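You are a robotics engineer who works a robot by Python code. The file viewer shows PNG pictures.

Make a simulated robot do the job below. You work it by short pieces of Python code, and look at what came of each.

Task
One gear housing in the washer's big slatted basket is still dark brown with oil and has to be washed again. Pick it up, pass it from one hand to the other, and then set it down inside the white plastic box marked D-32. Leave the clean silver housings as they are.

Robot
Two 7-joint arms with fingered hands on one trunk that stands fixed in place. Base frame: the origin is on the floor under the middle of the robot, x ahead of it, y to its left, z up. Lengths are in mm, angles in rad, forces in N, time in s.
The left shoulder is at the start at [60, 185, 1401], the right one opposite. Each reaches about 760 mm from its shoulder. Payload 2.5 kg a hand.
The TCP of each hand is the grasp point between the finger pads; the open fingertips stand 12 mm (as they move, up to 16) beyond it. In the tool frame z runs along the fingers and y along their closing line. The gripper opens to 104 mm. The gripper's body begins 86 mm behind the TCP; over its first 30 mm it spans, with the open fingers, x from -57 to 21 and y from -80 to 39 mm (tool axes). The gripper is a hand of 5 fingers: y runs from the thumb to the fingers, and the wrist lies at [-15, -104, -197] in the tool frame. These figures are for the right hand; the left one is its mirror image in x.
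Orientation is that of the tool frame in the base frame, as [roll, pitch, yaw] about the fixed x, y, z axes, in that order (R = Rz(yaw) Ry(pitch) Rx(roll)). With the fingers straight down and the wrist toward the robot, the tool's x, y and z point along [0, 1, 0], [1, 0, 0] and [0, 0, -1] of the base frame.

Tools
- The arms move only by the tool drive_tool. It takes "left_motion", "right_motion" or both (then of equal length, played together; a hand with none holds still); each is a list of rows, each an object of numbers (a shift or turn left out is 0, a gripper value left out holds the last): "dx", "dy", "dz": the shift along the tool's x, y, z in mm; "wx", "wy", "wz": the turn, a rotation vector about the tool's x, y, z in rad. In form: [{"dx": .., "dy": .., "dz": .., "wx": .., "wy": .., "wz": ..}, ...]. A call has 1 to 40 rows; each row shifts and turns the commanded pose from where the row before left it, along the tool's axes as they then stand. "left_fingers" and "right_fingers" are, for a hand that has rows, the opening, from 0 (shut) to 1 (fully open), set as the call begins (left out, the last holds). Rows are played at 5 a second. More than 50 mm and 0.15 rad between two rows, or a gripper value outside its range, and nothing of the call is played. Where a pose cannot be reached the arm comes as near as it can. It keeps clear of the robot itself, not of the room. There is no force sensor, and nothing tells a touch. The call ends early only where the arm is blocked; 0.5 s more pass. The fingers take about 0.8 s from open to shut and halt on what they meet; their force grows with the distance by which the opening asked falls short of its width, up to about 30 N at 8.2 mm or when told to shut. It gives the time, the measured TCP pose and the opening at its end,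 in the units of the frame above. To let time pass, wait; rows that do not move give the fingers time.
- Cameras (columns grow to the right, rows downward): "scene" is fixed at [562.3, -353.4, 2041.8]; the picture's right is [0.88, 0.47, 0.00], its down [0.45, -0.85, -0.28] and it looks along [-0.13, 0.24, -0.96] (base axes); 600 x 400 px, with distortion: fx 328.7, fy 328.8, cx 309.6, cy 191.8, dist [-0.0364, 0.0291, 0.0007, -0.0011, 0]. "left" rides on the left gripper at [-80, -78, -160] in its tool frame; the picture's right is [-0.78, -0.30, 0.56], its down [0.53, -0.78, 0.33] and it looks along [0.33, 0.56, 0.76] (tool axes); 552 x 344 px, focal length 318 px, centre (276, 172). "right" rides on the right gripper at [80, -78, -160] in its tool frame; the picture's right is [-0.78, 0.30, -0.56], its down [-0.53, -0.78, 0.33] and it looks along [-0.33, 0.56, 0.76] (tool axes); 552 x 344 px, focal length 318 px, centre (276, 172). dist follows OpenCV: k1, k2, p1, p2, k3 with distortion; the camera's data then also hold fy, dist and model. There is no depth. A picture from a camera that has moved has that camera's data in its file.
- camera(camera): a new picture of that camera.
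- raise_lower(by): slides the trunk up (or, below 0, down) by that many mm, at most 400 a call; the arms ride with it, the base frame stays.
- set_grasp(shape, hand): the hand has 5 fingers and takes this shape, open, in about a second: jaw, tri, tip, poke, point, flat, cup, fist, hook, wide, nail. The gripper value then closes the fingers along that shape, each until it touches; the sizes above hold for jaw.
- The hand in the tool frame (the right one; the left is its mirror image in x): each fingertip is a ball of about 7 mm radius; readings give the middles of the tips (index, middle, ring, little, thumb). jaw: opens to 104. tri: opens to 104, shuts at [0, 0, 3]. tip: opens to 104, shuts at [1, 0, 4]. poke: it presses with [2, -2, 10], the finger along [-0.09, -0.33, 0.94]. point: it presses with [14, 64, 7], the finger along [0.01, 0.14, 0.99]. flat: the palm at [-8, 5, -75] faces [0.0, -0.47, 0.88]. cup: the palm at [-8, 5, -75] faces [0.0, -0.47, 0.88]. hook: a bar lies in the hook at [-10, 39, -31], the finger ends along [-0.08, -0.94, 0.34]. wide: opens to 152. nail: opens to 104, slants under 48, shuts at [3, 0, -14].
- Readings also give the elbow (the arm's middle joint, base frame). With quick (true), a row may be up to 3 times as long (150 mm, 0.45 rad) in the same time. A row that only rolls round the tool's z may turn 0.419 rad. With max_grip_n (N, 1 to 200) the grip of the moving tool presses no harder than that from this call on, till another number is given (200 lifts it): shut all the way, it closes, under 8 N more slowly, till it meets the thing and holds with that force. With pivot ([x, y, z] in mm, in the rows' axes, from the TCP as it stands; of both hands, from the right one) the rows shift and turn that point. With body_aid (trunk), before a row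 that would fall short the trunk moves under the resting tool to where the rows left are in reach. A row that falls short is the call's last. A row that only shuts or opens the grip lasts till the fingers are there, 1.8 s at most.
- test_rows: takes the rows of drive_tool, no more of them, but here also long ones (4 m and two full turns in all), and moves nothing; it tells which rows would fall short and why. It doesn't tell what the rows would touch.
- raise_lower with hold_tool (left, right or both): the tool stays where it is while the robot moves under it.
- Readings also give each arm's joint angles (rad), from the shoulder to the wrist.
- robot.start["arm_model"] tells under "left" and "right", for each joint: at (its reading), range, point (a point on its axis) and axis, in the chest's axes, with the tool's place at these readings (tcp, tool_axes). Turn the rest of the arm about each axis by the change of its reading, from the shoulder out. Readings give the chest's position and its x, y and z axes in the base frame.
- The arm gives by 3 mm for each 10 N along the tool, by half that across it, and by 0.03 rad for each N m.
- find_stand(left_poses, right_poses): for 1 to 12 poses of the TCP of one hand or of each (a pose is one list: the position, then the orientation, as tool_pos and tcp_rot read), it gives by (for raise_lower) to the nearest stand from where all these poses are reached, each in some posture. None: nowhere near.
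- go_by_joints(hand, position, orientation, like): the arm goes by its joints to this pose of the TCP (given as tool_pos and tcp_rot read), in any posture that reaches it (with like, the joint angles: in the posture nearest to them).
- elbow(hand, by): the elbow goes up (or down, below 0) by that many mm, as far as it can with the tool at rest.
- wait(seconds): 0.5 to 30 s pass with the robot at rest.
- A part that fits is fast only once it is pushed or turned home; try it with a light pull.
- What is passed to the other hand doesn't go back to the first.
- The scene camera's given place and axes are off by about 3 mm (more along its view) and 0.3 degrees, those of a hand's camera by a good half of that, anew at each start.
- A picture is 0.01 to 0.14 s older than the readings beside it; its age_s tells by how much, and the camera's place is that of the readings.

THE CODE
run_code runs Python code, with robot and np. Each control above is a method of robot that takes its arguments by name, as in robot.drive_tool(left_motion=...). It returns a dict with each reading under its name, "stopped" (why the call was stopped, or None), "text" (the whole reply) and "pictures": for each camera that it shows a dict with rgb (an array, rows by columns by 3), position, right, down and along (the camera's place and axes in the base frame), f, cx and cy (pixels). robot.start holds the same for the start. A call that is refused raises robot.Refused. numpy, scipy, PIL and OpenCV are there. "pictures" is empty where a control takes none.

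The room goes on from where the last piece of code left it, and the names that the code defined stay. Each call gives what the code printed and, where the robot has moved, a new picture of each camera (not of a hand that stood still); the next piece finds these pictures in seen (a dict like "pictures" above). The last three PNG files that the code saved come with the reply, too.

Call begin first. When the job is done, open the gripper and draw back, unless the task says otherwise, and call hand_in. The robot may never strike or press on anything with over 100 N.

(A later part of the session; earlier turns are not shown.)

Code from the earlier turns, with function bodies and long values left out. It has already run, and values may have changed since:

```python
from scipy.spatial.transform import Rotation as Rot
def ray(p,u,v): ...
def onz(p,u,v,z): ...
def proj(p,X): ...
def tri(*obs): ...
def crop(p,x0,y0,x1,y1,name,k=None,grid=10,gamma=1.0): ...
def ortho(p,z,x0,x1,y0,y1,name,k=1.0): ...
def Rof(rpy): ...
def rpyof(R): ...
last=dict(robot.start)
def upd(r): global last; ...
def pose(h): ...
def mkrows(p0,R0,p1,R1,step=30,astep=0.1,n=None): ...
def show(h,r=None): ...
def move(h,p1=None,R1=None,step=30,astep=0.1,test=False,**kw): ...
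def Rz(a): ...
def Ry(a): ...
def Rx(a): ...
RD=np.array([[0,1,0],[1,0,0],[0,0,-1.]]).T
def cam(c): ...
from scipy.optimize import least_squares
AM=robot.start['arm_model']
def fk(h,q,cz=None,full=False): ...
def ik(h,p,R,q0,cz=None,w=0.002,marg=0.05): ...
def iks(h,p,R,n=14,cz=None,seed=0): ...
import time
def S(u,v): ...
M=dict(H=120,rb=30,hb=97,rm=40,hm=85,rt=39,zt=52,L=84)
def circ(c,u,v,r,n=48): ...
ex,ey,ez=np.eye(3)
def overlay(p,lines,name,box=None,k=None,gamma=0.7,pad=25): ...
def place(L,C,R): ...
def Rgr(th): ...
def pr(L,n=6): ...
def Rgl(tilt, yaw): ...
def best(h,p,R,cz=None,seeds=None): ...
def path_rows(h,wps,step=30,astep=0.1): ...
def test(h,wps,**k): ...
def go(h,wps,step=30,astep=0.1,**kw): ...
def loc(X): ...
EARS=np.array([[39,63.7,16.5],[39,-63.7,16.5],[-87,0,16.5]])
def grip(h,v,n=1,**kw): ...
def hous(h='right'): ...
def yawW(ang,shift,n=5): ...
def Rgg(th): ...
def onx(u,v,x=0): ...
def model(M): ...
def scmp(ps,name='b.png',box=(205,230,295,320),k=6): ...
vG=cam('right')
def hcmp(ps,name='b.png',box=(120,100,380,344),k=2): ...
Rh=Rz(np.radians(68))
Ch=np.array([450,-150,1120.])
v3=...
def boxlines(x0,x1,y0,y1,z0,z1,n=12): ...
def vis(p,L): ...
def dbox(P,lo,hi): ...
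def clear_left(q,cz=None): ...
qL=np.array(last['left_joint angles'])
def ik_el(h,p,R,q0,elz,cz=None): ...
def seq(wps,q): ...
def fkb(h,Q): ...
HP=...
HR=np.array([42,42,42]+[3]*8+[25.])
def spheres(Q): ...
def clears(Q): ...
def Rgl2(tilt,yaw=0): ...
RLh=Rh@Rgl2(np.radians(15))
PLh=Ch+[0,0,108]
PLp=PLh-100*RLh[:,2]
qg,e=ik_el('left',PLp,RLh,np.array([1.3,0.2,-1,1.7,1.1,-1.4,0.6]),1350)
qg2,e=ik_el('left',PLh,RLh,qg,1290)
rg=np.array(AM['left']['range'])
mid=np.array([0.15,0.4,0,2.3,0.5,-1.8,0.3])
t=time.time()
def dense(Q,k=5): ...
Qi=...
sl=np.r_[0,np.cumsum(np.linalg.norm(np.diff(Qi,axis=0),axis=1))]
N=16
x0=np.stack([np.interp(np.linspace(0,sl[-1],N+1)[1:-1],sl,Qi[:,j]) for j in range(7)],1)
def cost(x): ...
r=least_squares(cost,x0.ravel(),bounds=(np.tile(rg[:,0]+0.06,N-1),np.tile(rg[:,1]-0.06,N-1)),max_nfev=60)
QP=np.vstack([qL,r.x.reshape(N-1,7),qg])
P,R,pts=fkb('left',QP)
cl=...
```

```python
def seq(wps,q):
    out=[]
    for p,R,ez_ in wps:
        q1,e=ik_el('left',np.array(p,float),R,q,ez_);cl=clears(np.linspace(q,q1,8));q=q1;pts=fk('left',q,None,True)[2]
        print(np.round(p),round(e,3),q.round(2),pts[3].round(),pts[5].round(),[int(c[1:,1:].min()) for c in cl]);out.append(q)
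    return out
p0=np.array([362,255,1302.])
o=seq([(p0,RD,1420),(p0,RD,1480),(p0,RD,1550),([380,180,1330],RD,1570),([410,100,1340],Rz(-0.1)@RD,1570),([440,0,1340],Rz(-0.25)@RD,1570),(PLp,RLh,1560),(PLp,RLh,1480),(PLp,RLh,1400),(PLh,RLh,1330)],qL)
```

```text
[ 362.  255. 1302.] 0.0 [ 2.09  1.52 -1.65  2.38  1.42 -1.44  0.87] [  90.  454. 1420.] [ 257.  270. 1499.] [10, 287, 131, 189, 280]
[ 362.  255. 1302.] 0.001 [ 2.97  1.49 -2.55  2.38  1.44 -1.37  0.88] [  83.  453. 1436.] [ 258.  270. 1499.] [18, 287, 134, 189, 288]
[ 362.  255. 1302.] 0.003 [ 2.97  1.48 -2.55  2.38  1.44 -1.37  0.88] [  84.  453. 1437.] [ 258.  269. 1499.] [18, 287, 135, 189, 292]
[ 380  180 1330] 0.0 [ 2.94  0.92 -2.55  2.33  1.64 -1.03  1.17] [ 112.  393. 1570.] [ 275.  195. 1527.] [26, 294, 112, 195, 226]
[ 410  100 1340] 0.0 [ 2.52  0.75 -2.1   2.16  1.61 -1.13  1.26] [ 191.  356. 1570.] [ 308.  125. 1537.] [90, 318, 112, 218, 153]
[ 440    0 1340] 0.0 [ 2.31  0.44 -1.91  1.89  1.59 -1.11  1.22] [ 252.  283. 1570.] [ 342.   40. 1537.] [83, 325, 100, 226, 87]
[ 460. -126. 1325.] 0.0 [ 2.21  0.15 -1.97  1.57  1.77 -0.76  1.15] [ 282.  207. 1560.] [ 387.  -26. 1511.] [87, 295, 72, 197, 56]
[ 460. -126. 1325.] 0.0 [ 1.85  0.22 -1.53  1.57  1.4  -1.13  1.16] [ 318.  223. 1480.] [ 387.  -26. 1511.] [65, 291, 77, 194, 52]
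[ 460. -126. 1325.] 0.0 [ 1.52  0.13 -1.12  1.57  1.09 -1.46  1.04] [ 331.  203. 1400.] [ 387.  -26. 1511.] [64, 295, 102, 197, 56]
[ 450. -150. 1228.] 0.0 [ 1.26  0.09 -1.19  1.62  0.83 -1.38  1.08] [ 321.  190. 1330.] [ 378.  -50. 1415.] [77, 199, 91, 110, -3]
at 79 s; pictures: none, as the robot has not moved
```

```python
WL_=[([340,240,1335],RD,1385),([340,235,1340],RD,1430),([345,215,1350],RD,1490),([365,175,1355],RD,1550),([400,100,1355],Rz(-0.1)@RD,1575),([440,0,1350],Rz(-0.25)@RD,1570),(PLp,RLh,1540)]
QO=seq(WL_,qL)
```

```text
[ 340  240 1335] 0.0 [ 1.05  1.32 -0.33  2.41  1.48 -1.8   0.92] [ 134.  445. 1385.] [ 235.  255. 1532.] [12, 292, 110, 194, 285]
[ 340  235 1340] 0.0 [ 1.96  1.45 -1.3   2.41  1.56 -1.6   0.95] [ 108.  450. 1430.] [ 235.  250. 1537.] [33, 322, 107, 227, 279]
[ 345  215 1350] 0.0 [ 2.89  1.28 -2.28  2.38  1.66 -1.41  1.03] [  96.  439. 1490.] [ 240.  230. 1547.] [44, 326, 107, 231, 258]
[ 365  175 1355] 0.0 [ 2.87  1.02 -2.32  2.32  1.7  -1.23  1.16] [ 116.  407. 1550.] [ 260.  190. 1552.] [63, 337, 105, 240, 232]
[ 400  100 1355] 0.0 [ 2.57  0.76 -2.08  2.16  1.67 -1.16  1.24] [ 182.  358. 1575.] [ 298.  125. 1552.] [97, 340, 106, 241, 162]
[ 440    0 1350] 0.0 [ 2.31  0.44 -1.88  1.87  1.61 -1.14  1.2 ] [ 252.  284. 1570.] [ 342.   40. 1547.] [84, 335, 100, 236, 97]
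[ 460. -126. 1325.] 0.0 [ 2.12  0.18 -1.86  1.57  1.66 -0.86  1.17] [ 294.  215. 1540.] [ 387.  -26. 1511.] [85, 295, 83, 197, 56]
at 79 s; pictures: none, as the robot has not moved
```

```python
def hop(h,p,R,q):
    try:
        r=upd(robot.go_by_joints(hand=h,position=[float(x) for x in p],orientation=rpyof(R).tolist(),like=[float(x) for x in q]));show(h)
        return True
    except robot.Refused as e:
        print('refused',e);return False
def cl_now():
    c=clears(np.array([last['left_joint angles']]));print('clear',[int(x[:,1:].min()) for x in c]);return c[0].min()
go('left',[(WL_[0][0],RD)],step=12);cl_now()
for i in (1,2):
    if not hop('left',WL_[i][0],WL_[i][1],QO[i]): break
    cl_now()
    if np.abs(np.array(last['left_joint angles'])-QO[i]).max()>0.35: break
print(last['right_width'],last['right_tool_pos'])
```

```text
left pos [340.7, 241.0, 1335.1] rot [3.141, 0.0, 1.571] w 103.7 q [1.035, 1.29, -0.295, 2.402, 1.471, -1.834, 0.911] elb [136.8, 439.2, 1379.2] stopped None t 80.7
clear [27, 322, 110, 226, 286]
left pos [341.0, 234.4, 1339.0] rot [3.141, 0.0, 1.575] w 103.4 q [1.794, 1.438, -1.131, 2.405, 1.548, -1.625, 0.956] elb [110.4, 451.1, 1424.7] stopped None t 83.2
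clear [37, 325, 110, 230, 282]
left pos [345.6, 213.9, 1349.7] rot [-3.14, 0.001, 1.566] w 103.4 q [2.77, 1.307, -2.149, 2.381, 1.641, -1.442, 1.026] elb [103.1, 442.5, 1481.1] stopped None t 86.0
clear [57, 336, 111, 239, 266]
66.4 [452.7, -140.7, 1179.8]
at 86 s; pictures: scene, right, left
```

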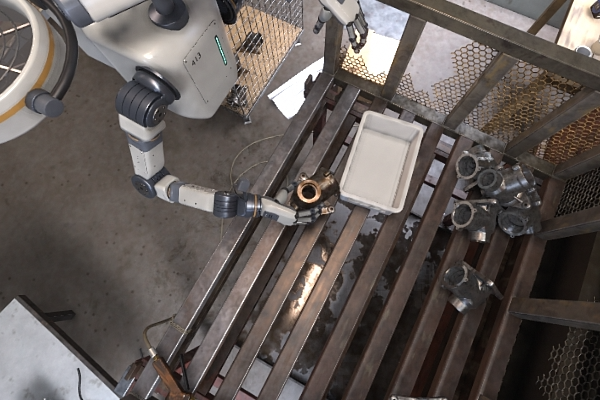

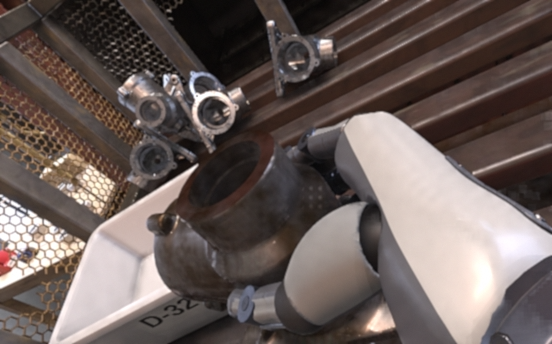

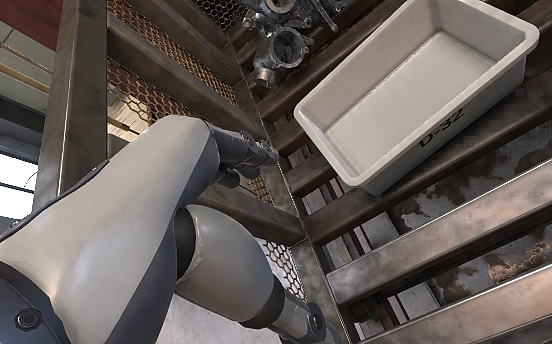

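```python
v4=seen['right'];print(last['right_fingertips'],last['right_width'],last['clock'])
hcmp([vG,v3,v4],k=3,box=(130,110,350,344));overlay(seen['scene'],place(model(M),*hous()),'a.png')
```

```text
[[5.1, 43.3, 3.6], [-11.7, 43.7, 3.8], [-28.9, 42.6, 0.4], [-42.0, 41.0, -11.4], [-1.0, -41.3, 2.9]] 66.4 86.0
at 86 s; pictures: b.png, a.png
```

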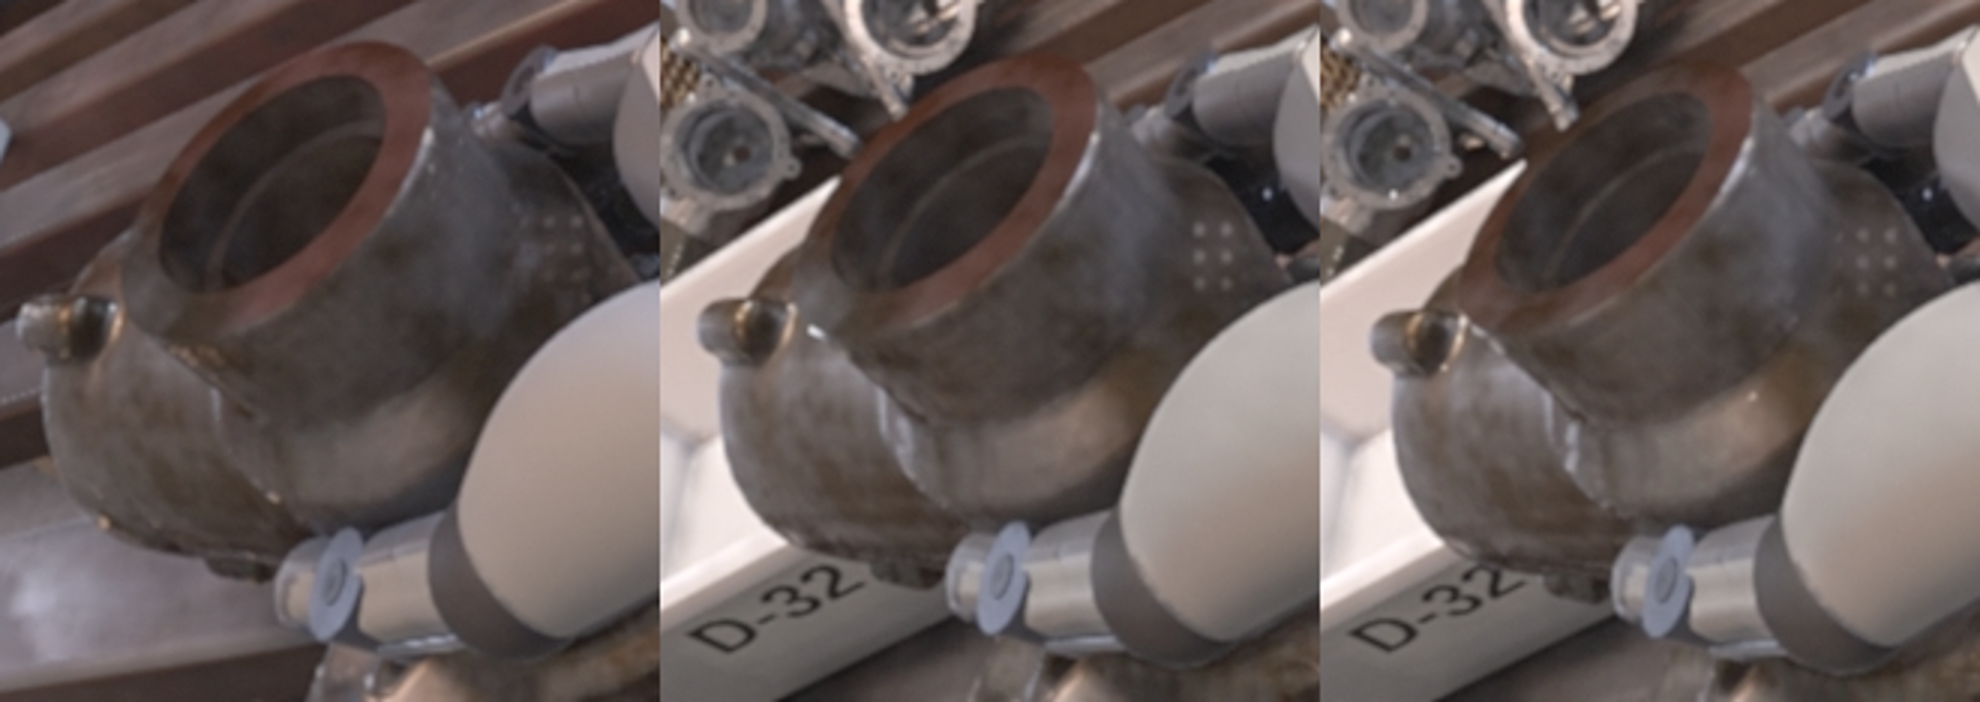

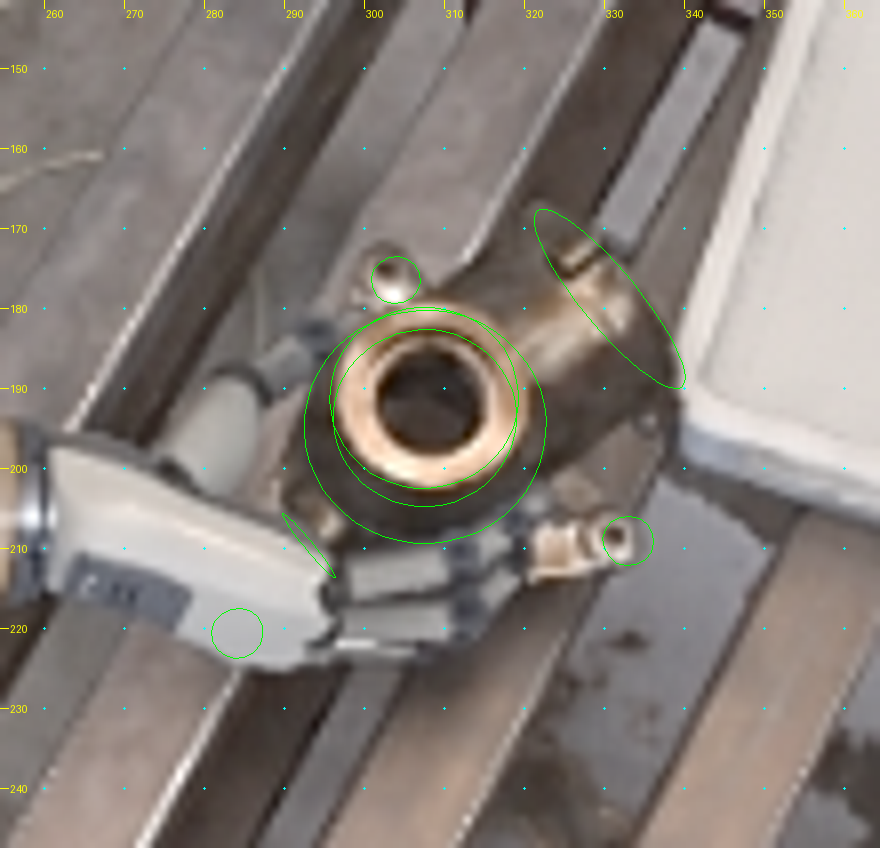

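```python
qn=np.array(last['left_joint angles'])
for a_,b_ in ((qn,QO[4]),(QO[4],QO[6])): print([int(c[1:,1:].min()) for c in clears(np.linspace(a_,b_,15))])
ok=min(clears(np.linspace(qn,QO[4],15))[0].min(),clears(np.linspace(QO[4],QO[6],15))[0].min())>40
if ok:
    for i in (4,6):
        if not hop('left',WL_[i][0],WL_[i][1],QO[i]): break
        cl_now();print(last['right_width'],last['right_fingertips'])
    vl=cam('left');v5=cam('right');s5=cam('scene')
    hcmp([v3,v4,v5],k=3,box=(130,110,350,344));overlay(vl,place(model(M),*hous()),'a.png')
```

```text
[62, 338, 111, 241, 163]
[86, 296, 83, 198, 57]
left pos [400.8, 99.7, 1353.0] rot [3.141, -0.001, 1.47] w 103.4 q [2.571, 0.756, -2.077, 2.161, 1.667, -1.161, 1.237] elb [178.9, 356.3, 1576.3] stopped None t 87.6
clear [98, 341, 112, 241, 162]
65.6 [[5.1, 42.7, 3.9], [-11.7, 43.7, 3.8], [-28.9, 42.6, 0.4], [-42.0, 41.0, -11.4], [-1.0, -41.3, 2.9]]
left pos [460.4, -125.4, 1322.8] rot [-3.139, 0.262, 1.184] w 103.4 q [2.124, 0.182, -1.866, 1.569, 1.67, -0.853, 1.162] elb [295.1, 214.8, 1542.0] stopped None t 89.5
clear [101, 294, 82, 196, 55]
65.6 [[5.1, 42.7, 3.9], [-11.7, 43.7, 3.8], [-28.9, 42.6, 0.4], [-42.0, 41.0, -11.4], [-1.0, -41.3, 2.9]]
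at 89 s; pictures: scene, left, b.png, a.png
```

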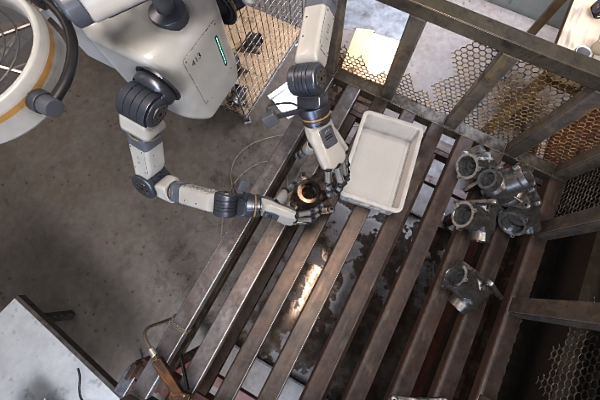

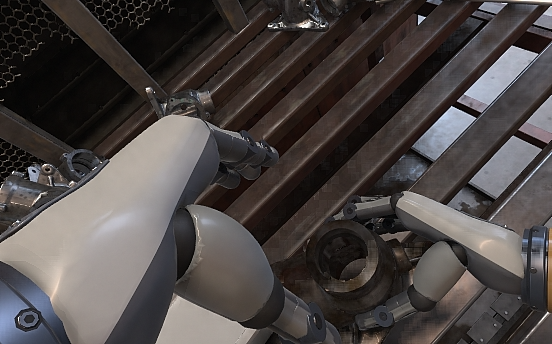

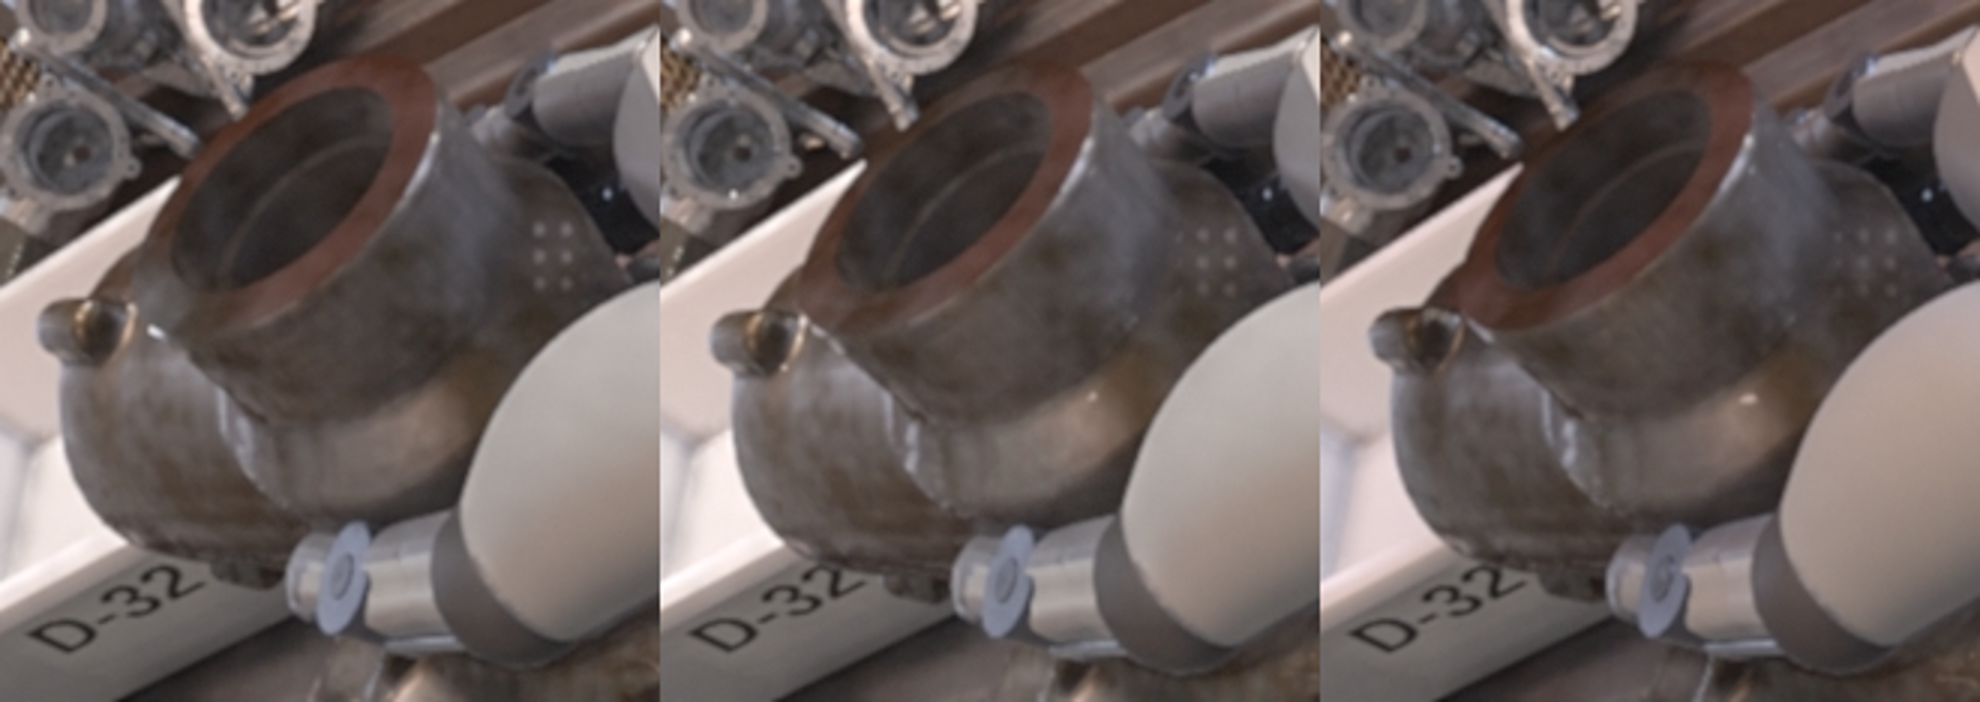

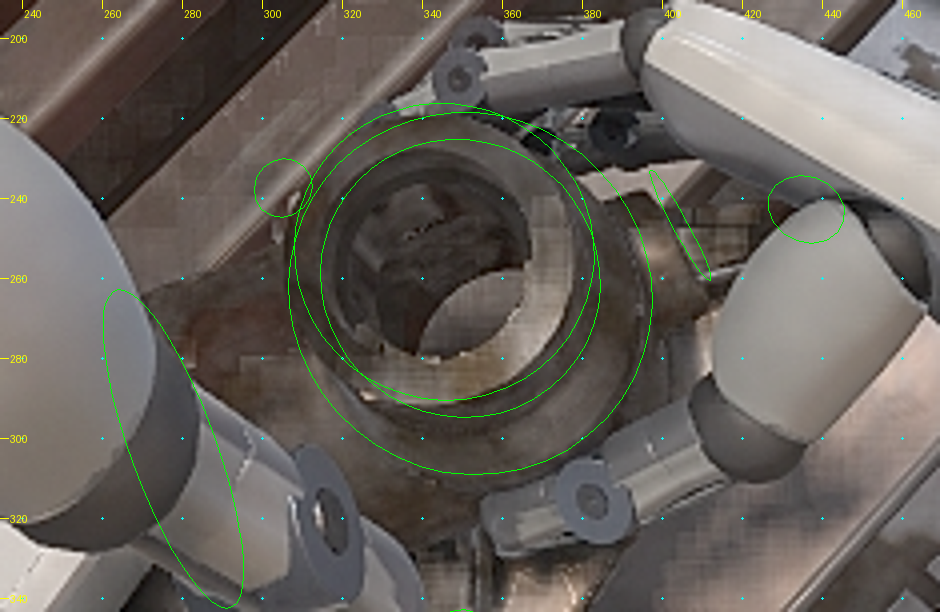

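```python
crop(vl,290,200,400,310,'a.png',gamma=0.6);crop(v5,140,115,290,245,'b.png',gamma=0.6);crop(s5,285,165,345,220,'c.png',gamma=0.7)
```

```text
at 89 s; pictures: a.png, b.png, c.png
```

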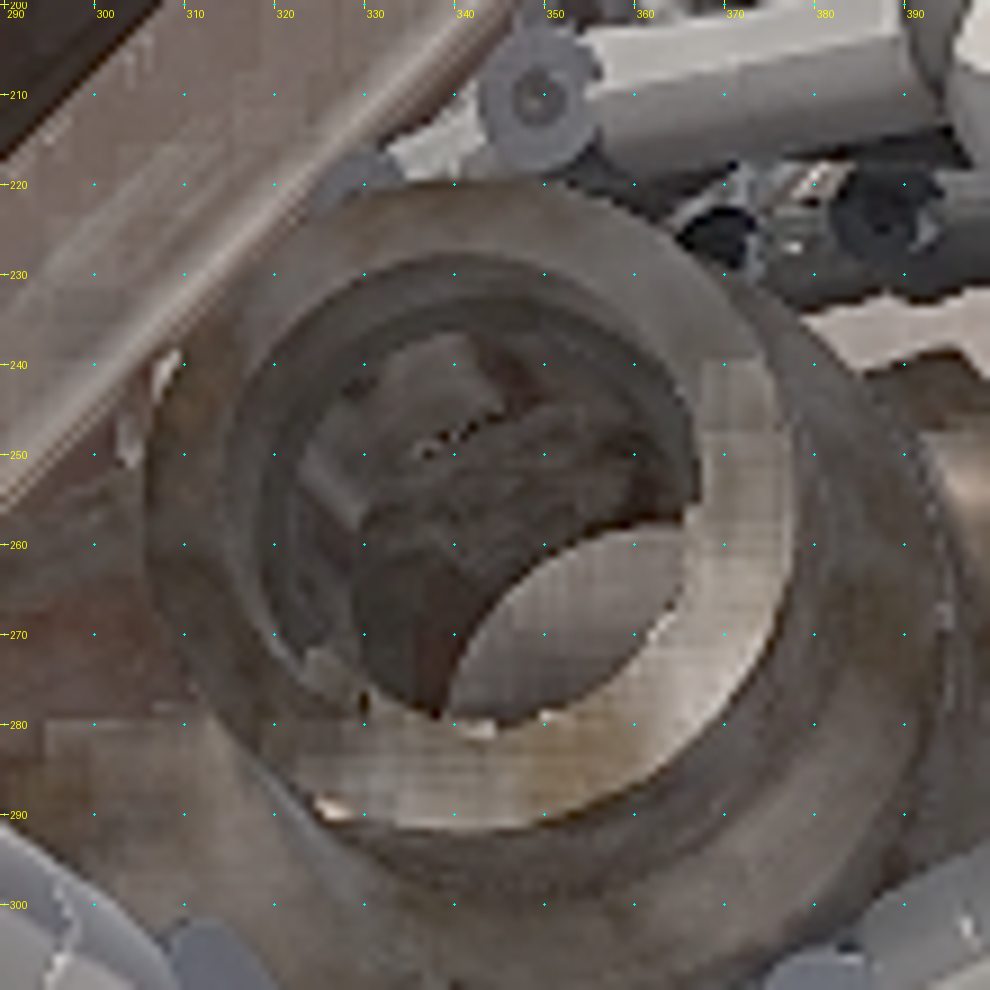

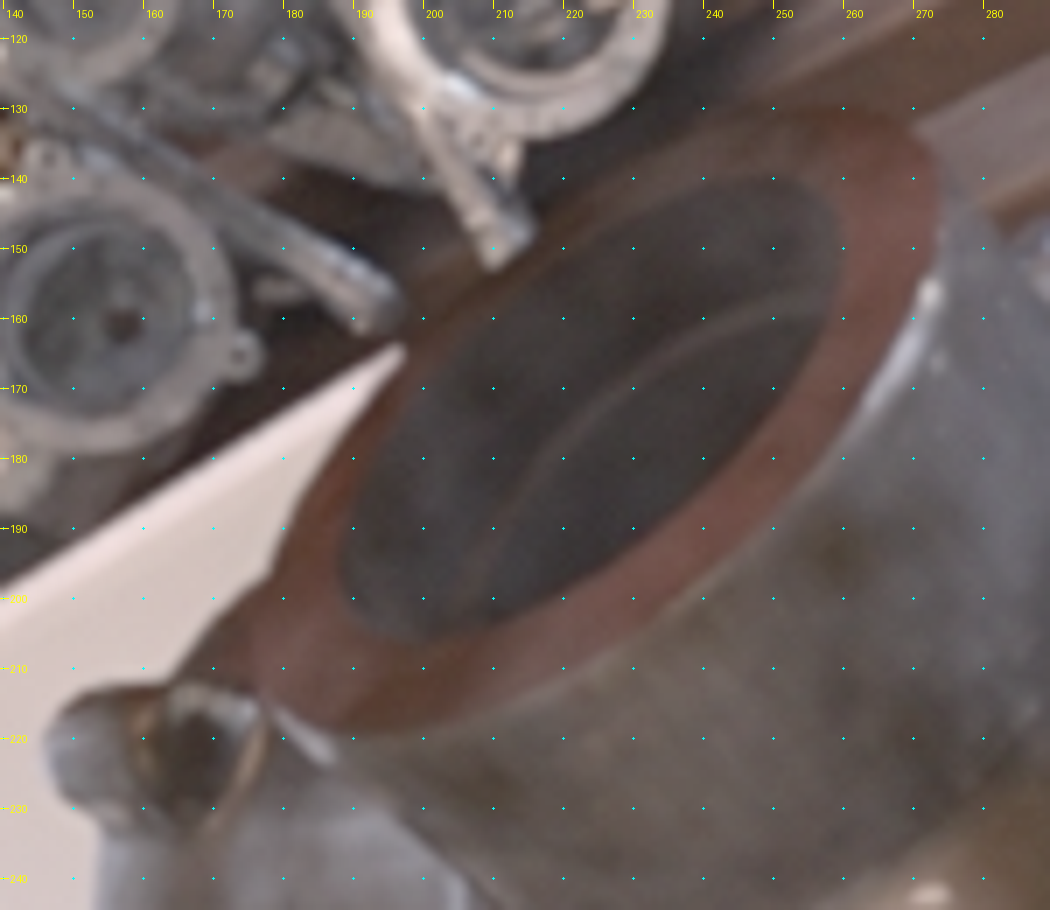

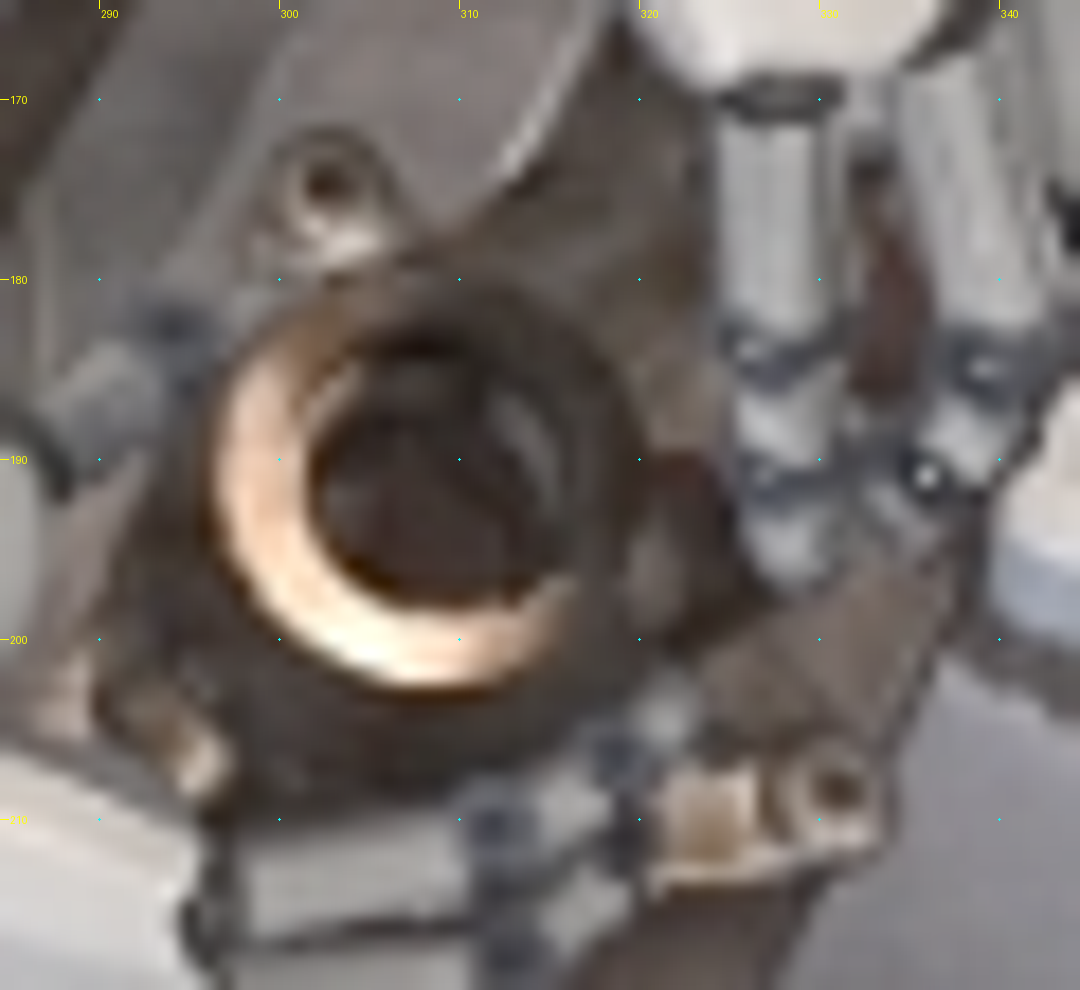

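```python
def fitpose(Ci,Ri,rings,pts,prior=0.02):
    def f(x):
        C=Ci+x[:3];R=Ri@Rot.from_rotvec(x[3:]/100).as_matrix();res=[]
        for p,rad,uvs in rings:
            cu=proj(p,circ([0,0,119.5],ex,ey,rad,400)@R.T+C);sc_=np.linalg.norm(C+R@[0,0,119]-p['position'])/p['f']
            for uv in uvs:
                d=cu-uv;i=np.argmin((d**2).sum(1));t=cu[(i+1)%400]-cu[(i-1)%400];t/=np.linalg.norm(t)
                res.append((d[i,0]*t[1]-d[i,1]*t[0])*sc_)
        for p,X,uv in pts:
            W=C+R@np.array(X,float);res+=list((proj(p,W)[0]-uv)*np.linalg.norm(W-p['position'])/p['f'])
        return np.r_[res,prior*x]
    r=least_squares(f,np.zeros(6),diff_step=None,x_scale=1.0,method='lm')
    print('res',r.fun[:-6].round(1),'delta',r.x.round(1))
    return Ci+r.x[:3],Ri@Rot.from_rotvec(r.x[3:]/100).as_matrix()
Ci,Ri=hous()
rings=[(vl,21.7,[(314.5,253),(340,228),(367.3,252),(342,280.5),(360,273),(360,235)]),(vl,30,[(305.5,255),(340,219.5),(378,255),(341,291.5)]),
       (v5,21.7,[(250,139.7),(260,150),(188,196),(200,206),(240,182),(220,150.5)]),(v5,30,[(273.5,145),(190,219.5),(240,197),(186,179),(257,129.5)]),
       (s5,21.7,[(301.5,191),(308.5,198.3),(308,183.6)]),(s5,30,[(296.5,191),(308,202.8)])]
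Cf,Rf=fitpose(Ci,Ri,rings,[(s5,EARS[0],(302.6,174.6)),(s5,EARS[1],(331,208.4))])
print(Cf,np.degrees(rpyof(Rf)),'top',Cf+Rf@[0,0,119.5])
overlay(vl,place(model(M),Cf,Rf),'a.png');overlay(v5,place(model(M),Cf,Rf),'b.png')
```

```text
res [ 0.3 -0.4  0.1  1.   1.3  0.1 -0.  -0.8 -0.   1.   1.2  1.1 -1.3 -0.4 -0.6  0.4  0.3 -1.2 -0.1 -1.   0.7 -2.7 -2.8 -1.6  1.8  0.6  0.1  0.5 -0.4
 -0.1] delta [-8.2  2.3 -3.6  8.5  3.7 -1. ]
[ 441.193 -147.087 1116.303] [ 4.681  1.887 67.635] top [ 451.703 -147.171 1235.34 ]
at 89 s; pictures: a.png, b.png
```

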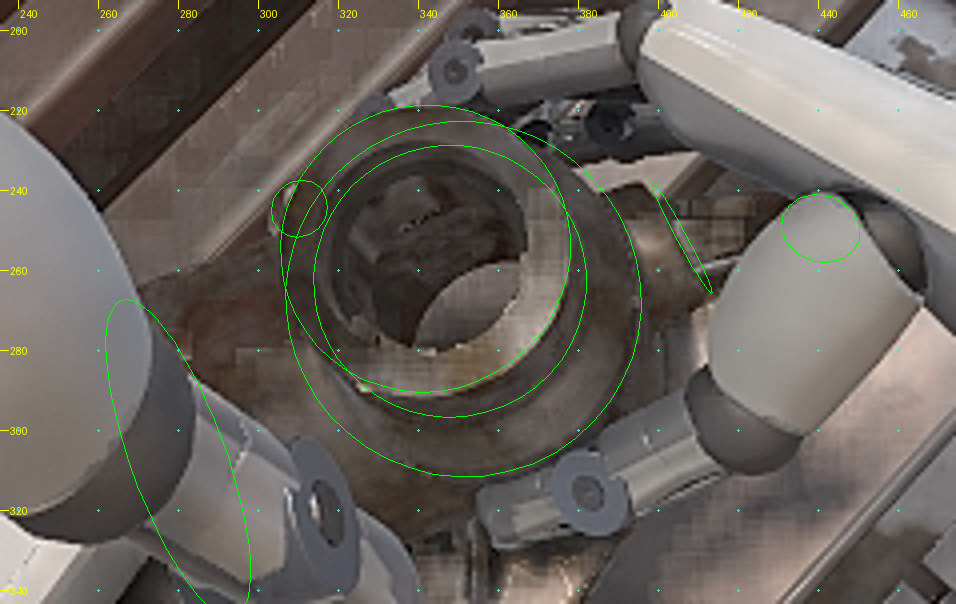

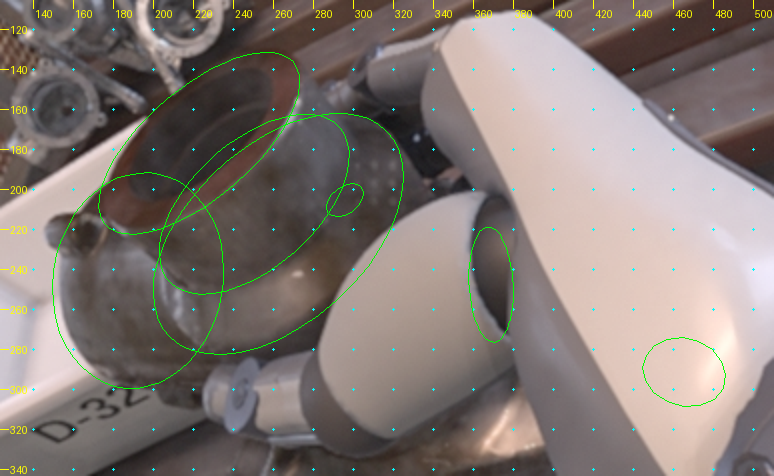

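```python
top=Cf+Rf@[0,0,119.5]
Rf2=Rof(np.radians([2.5,4,67.6]));Cf2=top-Rf2@[0,0,119.5]
RLg=Rf2@Rgl2(np.radians(12));PLg=Cf2+Rf2@np.array([2.5,0,108]);print(PLg)
r=test('left',[(PLg-35*RLg[:,2],RLg),(PLg,RLg)],step=15)
if 'every row is in reach' in r:
    go('left',[(PLg-30*RLg[:,2],RLg)],step=15,left_fingers=0.88)
    vl=cam('left');v6=cam('right');s6=cam('scene')
    tips=[circ(pose('left')[0]+pose('left')[1]@np.array(t),ex,ey,7,12) for t in last['left_fingertips']]
    overlay(vl,place(model(M),Cf2,Rf2),'a.png');overlay(v6,place(model(M),Cf2,Rf2)+tips,'b.png',box=[40,0,400,344]);print(last['right_width']);cl_now()
```

```text
[ 451.884 -145.415 1223.704]
8 every row is in reach
left fingertips at the last pose, as now bent (base frame): [[503.0, -174.0, 1222.0], [509.0, -160.0, 1216.0], [517.0, -144.0, 1215.0], [522.0, -125.0, 1229.0], [397.0, -124.0, 1226.0]]
left pos [455.4, -138.8, 1254.4] rot [-3.099, 0.276, 1.194] w 89.5 q [2.009, 0.117, -1.958, 1.581, 1.532, -0.747, 1.293] elb [308.0, 201.2, 1511.2] stopped None t 90.9
65.6
clear [102, 220, 85, 126, -3]
at 91 s; pictures: scene, left, a.png, b.png
```

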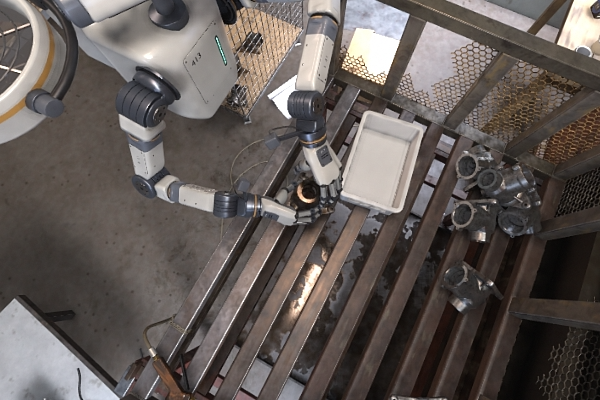

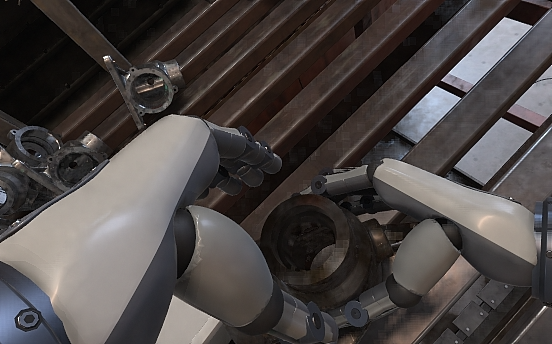

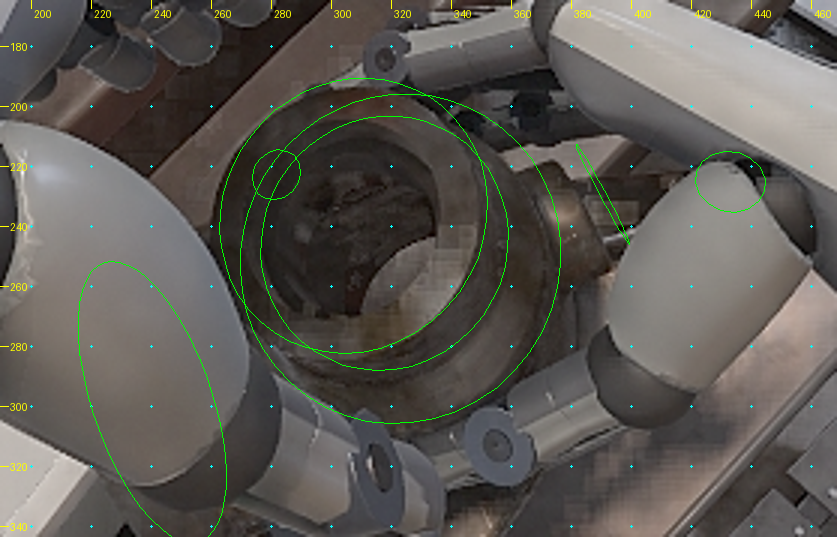

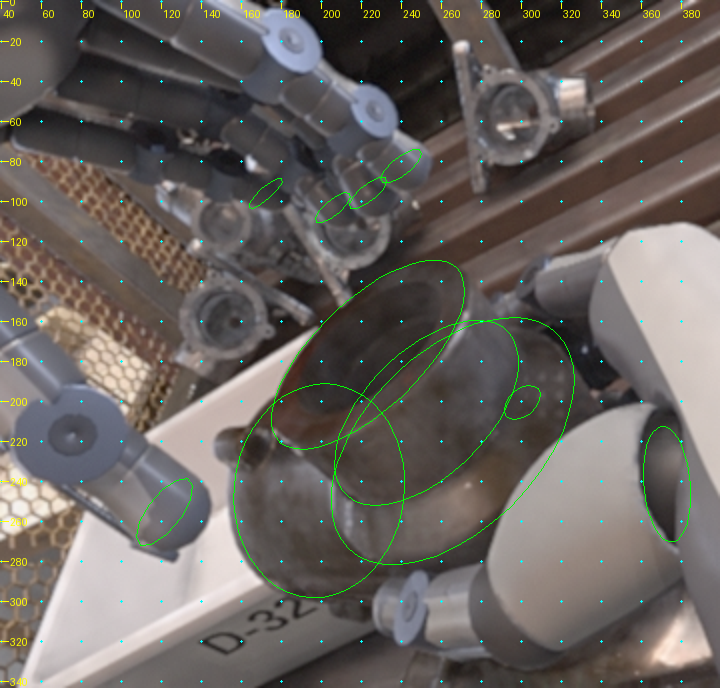

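```python
PLg=Cf2+Rf2@np.array([3.5,0,107.5])
go('left',[(PLg,RLg)],step=8)
vl=cam('left');v7=cam('right')
pl,Rl=pose('left');print([(Rf2.T@(pl+Rl@np.array(t)-Cf2)).round() for t in last['left_fingertips']])
overlay(vl,place(model(M),Cf2,Rf2),'a.png');crop(v7,100,60,400,344,'b.png',gamma=0.7,grid=20);print(last['right_width'])
```

```text
left pos [451.4, -146.2, 1222.0] rot [-3.095, 0.282, 1.185] w 89.5 q [1.969, 0.08, -2.018, 1.581, 1.461, -0.681, 1.361] elb [314.1, 188.6, 1503.0] stopped None t 92.1
[array([ -6., -53., 104.]), array([ 11., -53., 100.]), array([ 29., -54., 100.]), array([ 47., -53., 114.]), array([  1.,  54., 103.])]
65.6
at 92 s; pictures: scene, left, a.png, b.png
```

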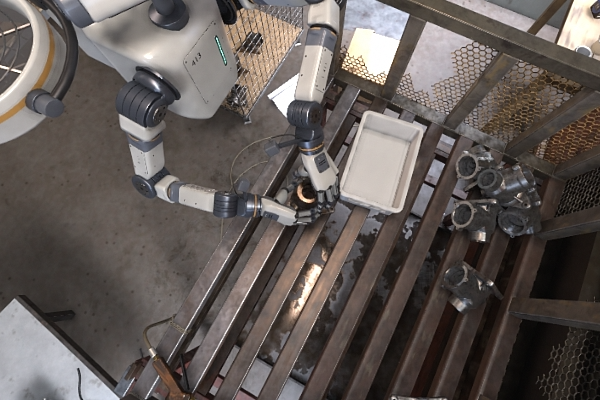

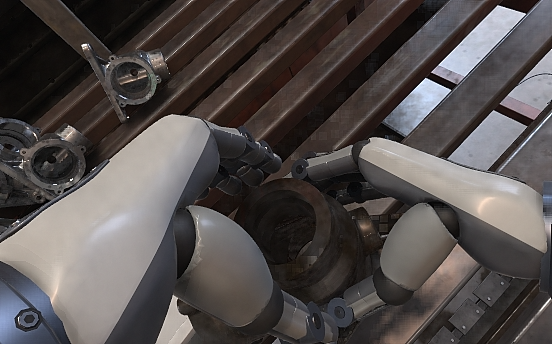

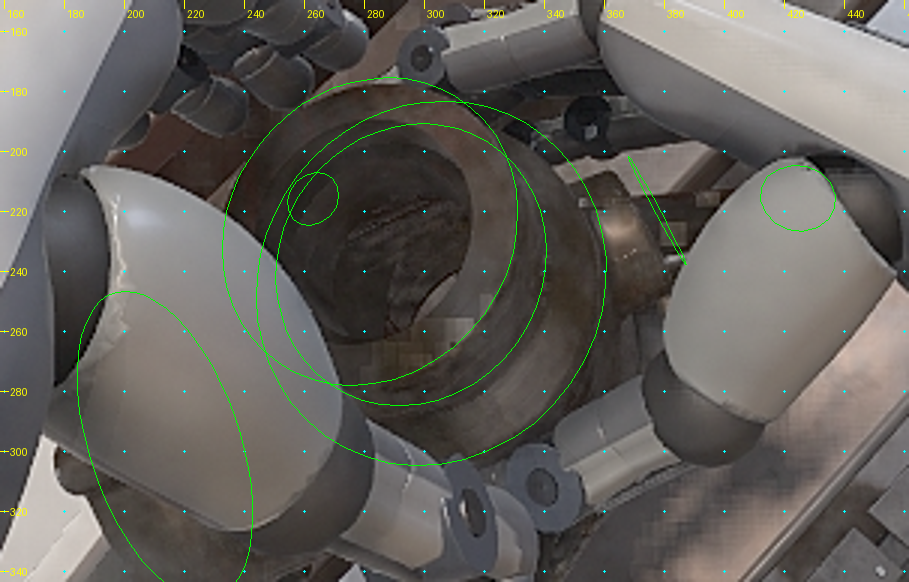

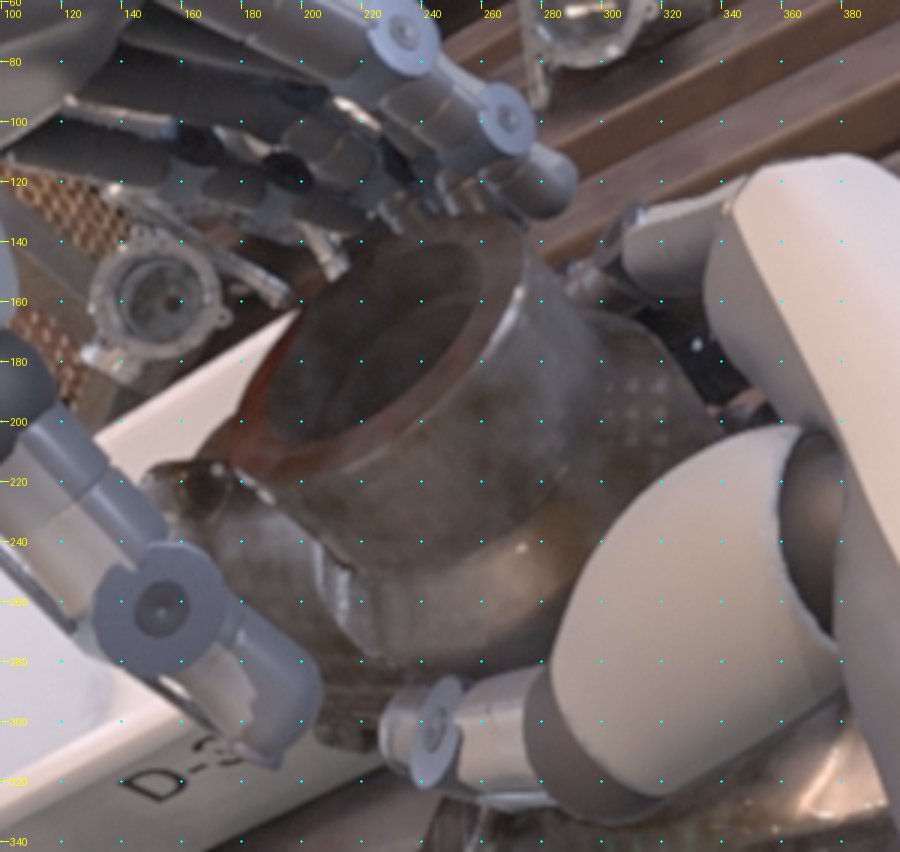

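```python
go('left',[(pl+Rf2@np.array([2,0,1.]),Rl)],step=8)
grip('left',0.66)
grip('left',0.0)
vl1=cam('left');v8=cam('right')
pl,Rl=pose('left');print([(Rf2.T@(pl+Rl@np.array(t)-Cf2)).round() for t in last['left_fingertips']])
overlay(vl1,place(model(M),Cf2,Rf2),'a.png');crop(v8,100,60,400,344,'b.png',gamma=0.7,grid=20);print(last['right_width'],last['right_fingertips'])
```

```text
left pos [453.1, -143.1, 1222.6] rot [-3.095, 0.282, 1.185] w 89.5 q [1.969, 0.087, -2.016, 1.581, 1.466, -0.681, 1.353] elb [312.1, 192.8, 1501.5] stopped None t 92.6
left pos [453.1, -143.1, 1222.7] rot [-3.095, 0.282, 1.185] w 63.9 q [1.969, 0.087, -2.016, 1.581, 1.466, -0.681, 1.353] elb [311.5, 191.1, 1502.6] stopped None t 93.9
[[-6.4, 39.9, 3.1], [10.9, 39.3, 4.3], [26.3, 41.3, 0.2], [43.1, 42.9, -12.9], [0.4, -39.3, 3.3]]
left pos [452.6, -142.6, 1222.8] rot [-3.093, 0.282, 1.182] w 46.6 q [1.969, 0.091, -2.016, 1.585, 1.468, -0.681, 1.347] elb [311.5, 191.1, 1502.6] stopped None t 95.6
[[-5.6, 35.9, 5.0], [11.1, 34.2, 4.3], [26.2, 26.7, -0.1], [43.7, 28.0, -11.4], [1.5, -33.0, 3.2]]
[array([ -1., -35., 103.]), array([ 15., -34., 101.]), array([ 31., -27., 102.]), array([ 50., -28., 109.]), array([  6.,  33., 104.])]
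67.1 [[5.1, 42.7, 3.9], [-11.7, 43.7, 3.8], [-28.9, 42.6, 0.4], [-42.0, 41.0, -11.4], [-1.0, -41.3, 2.9]]
at 96 s; pictures: scene, left, a.png, b.png
```

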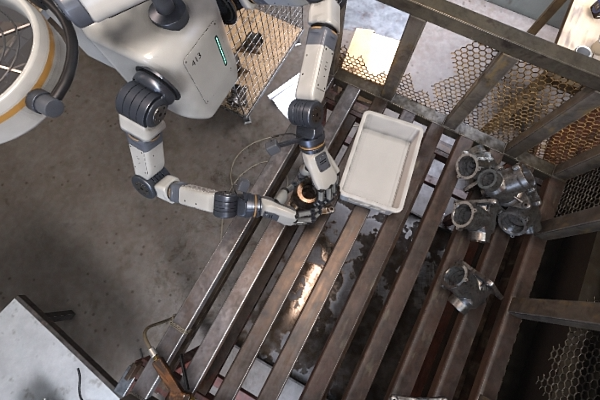

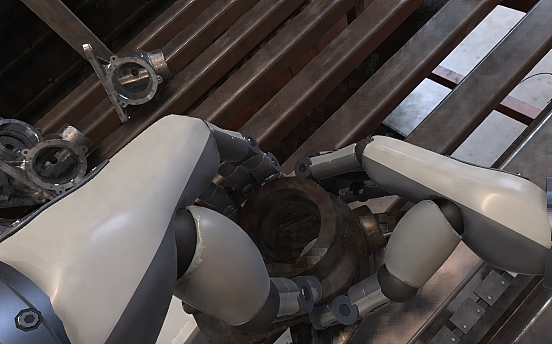

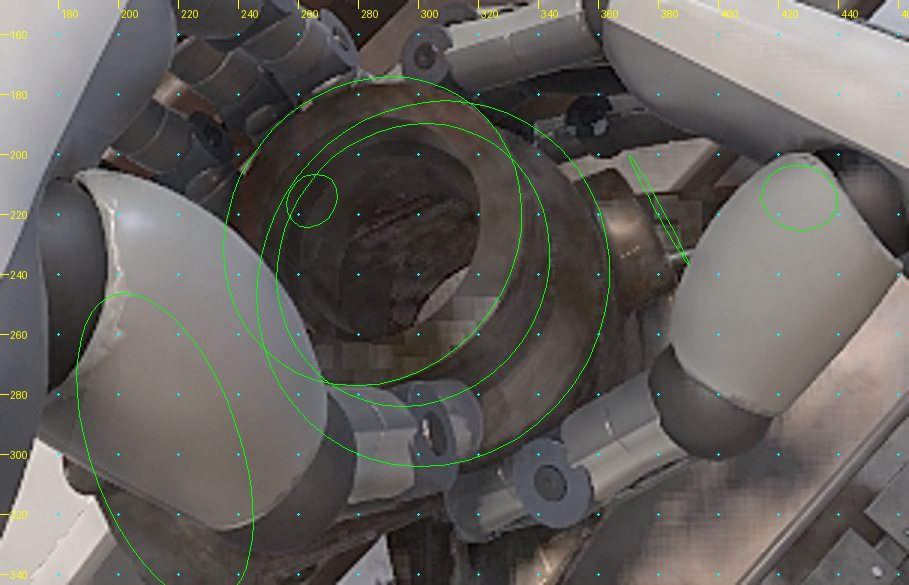

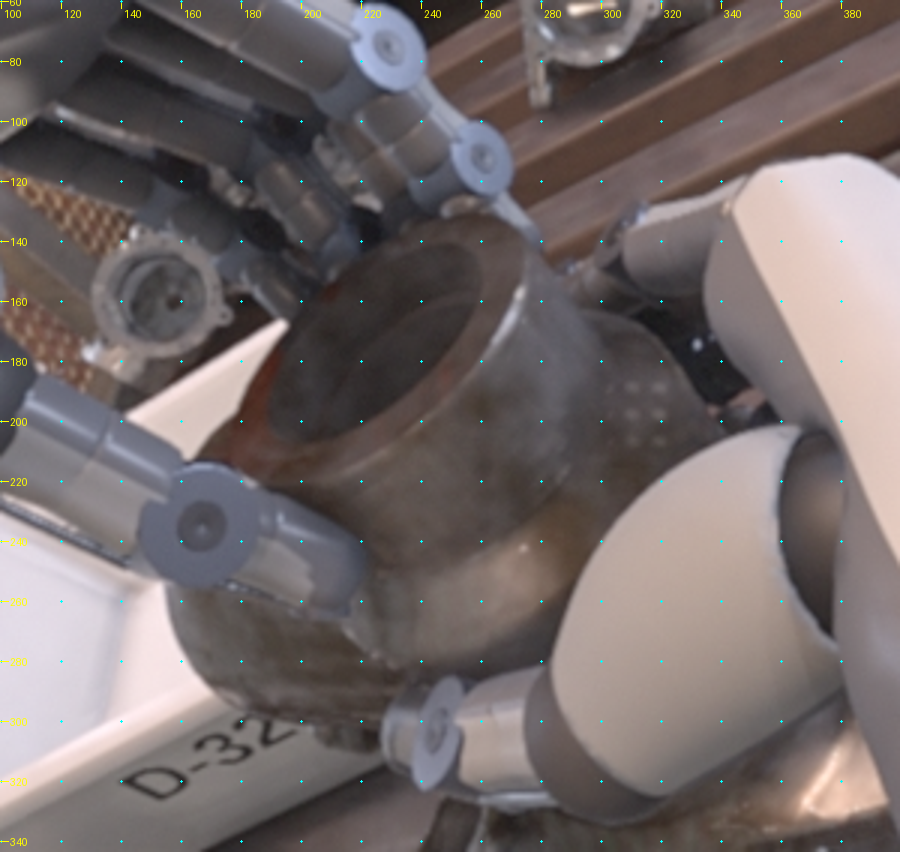

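```python
grip('right',0.0,n=2,max_grip_n=12);a1=cam('left');print(last['left_fingertips'],last['left_width'])
grip('right',0.0,n=2,max_grip_n=4);a2=cam('left');print(last['left_fingertips'],last['left_width'],last['left_tool_pos'])
scmp([vl1,a1,a2],'a.png',box=(210,150,410,344),k=3)
scmp([v8,cam('right')],'b.png',box=(130,110,350,344),k=3)
```

```text
right pos [453.3, -140.1, 1182.6] rot [3.134, -1.192, 1.198] w 70.4 q [-0.176, 0.459, 0.112, 2.126, 1.007, -0.749, 0.845] elb [36.7, -308.2, 1163.3] stopped None t 96.4
[[5.6, 42.3, 3.8], [-12.7, 42.9, 4.5], [-27.4, 42.9, 0.7], [-42.0, 41.0, -11.4], [-1.1, -41.3, 2.4]]
[[-5.6, 35.9, 5.0], [10.9, 32.6, 4.0], [26.2, 26.7, -0.1], [43.7, 28.0, -11.4], [1.5, -33.0, 3.2]] 45.9
right pos [453.7, -141.4, 1183.4] rot [3.138, -1.192, 1.192] w 70.7 q [-0.175, 0.459, 0.115, 2.131, 1.005, -0.75, 0.852] elb [39.2, -306.5, 1163.9] stopped None t 97.3
[[4.8, 43.5, 3.3], [-11.7, 44.0, 4.0], [-28.1, 45.1, 0.9], [-41.5, 41.7, -12.3], [-0.3, -44.2, 2.9]]
[[-5.6, 35.9, 5.0], [10.9, 32.6, 4.0], [26.2, 26.7, -0.1], [43.7, 28.0, -11.4], [1.5, -33.0, 3.2]] 45.4 [453.1, -142.3, 1218.8]
at 97 s; pictures: scene, right, left, a.png, b.png
```

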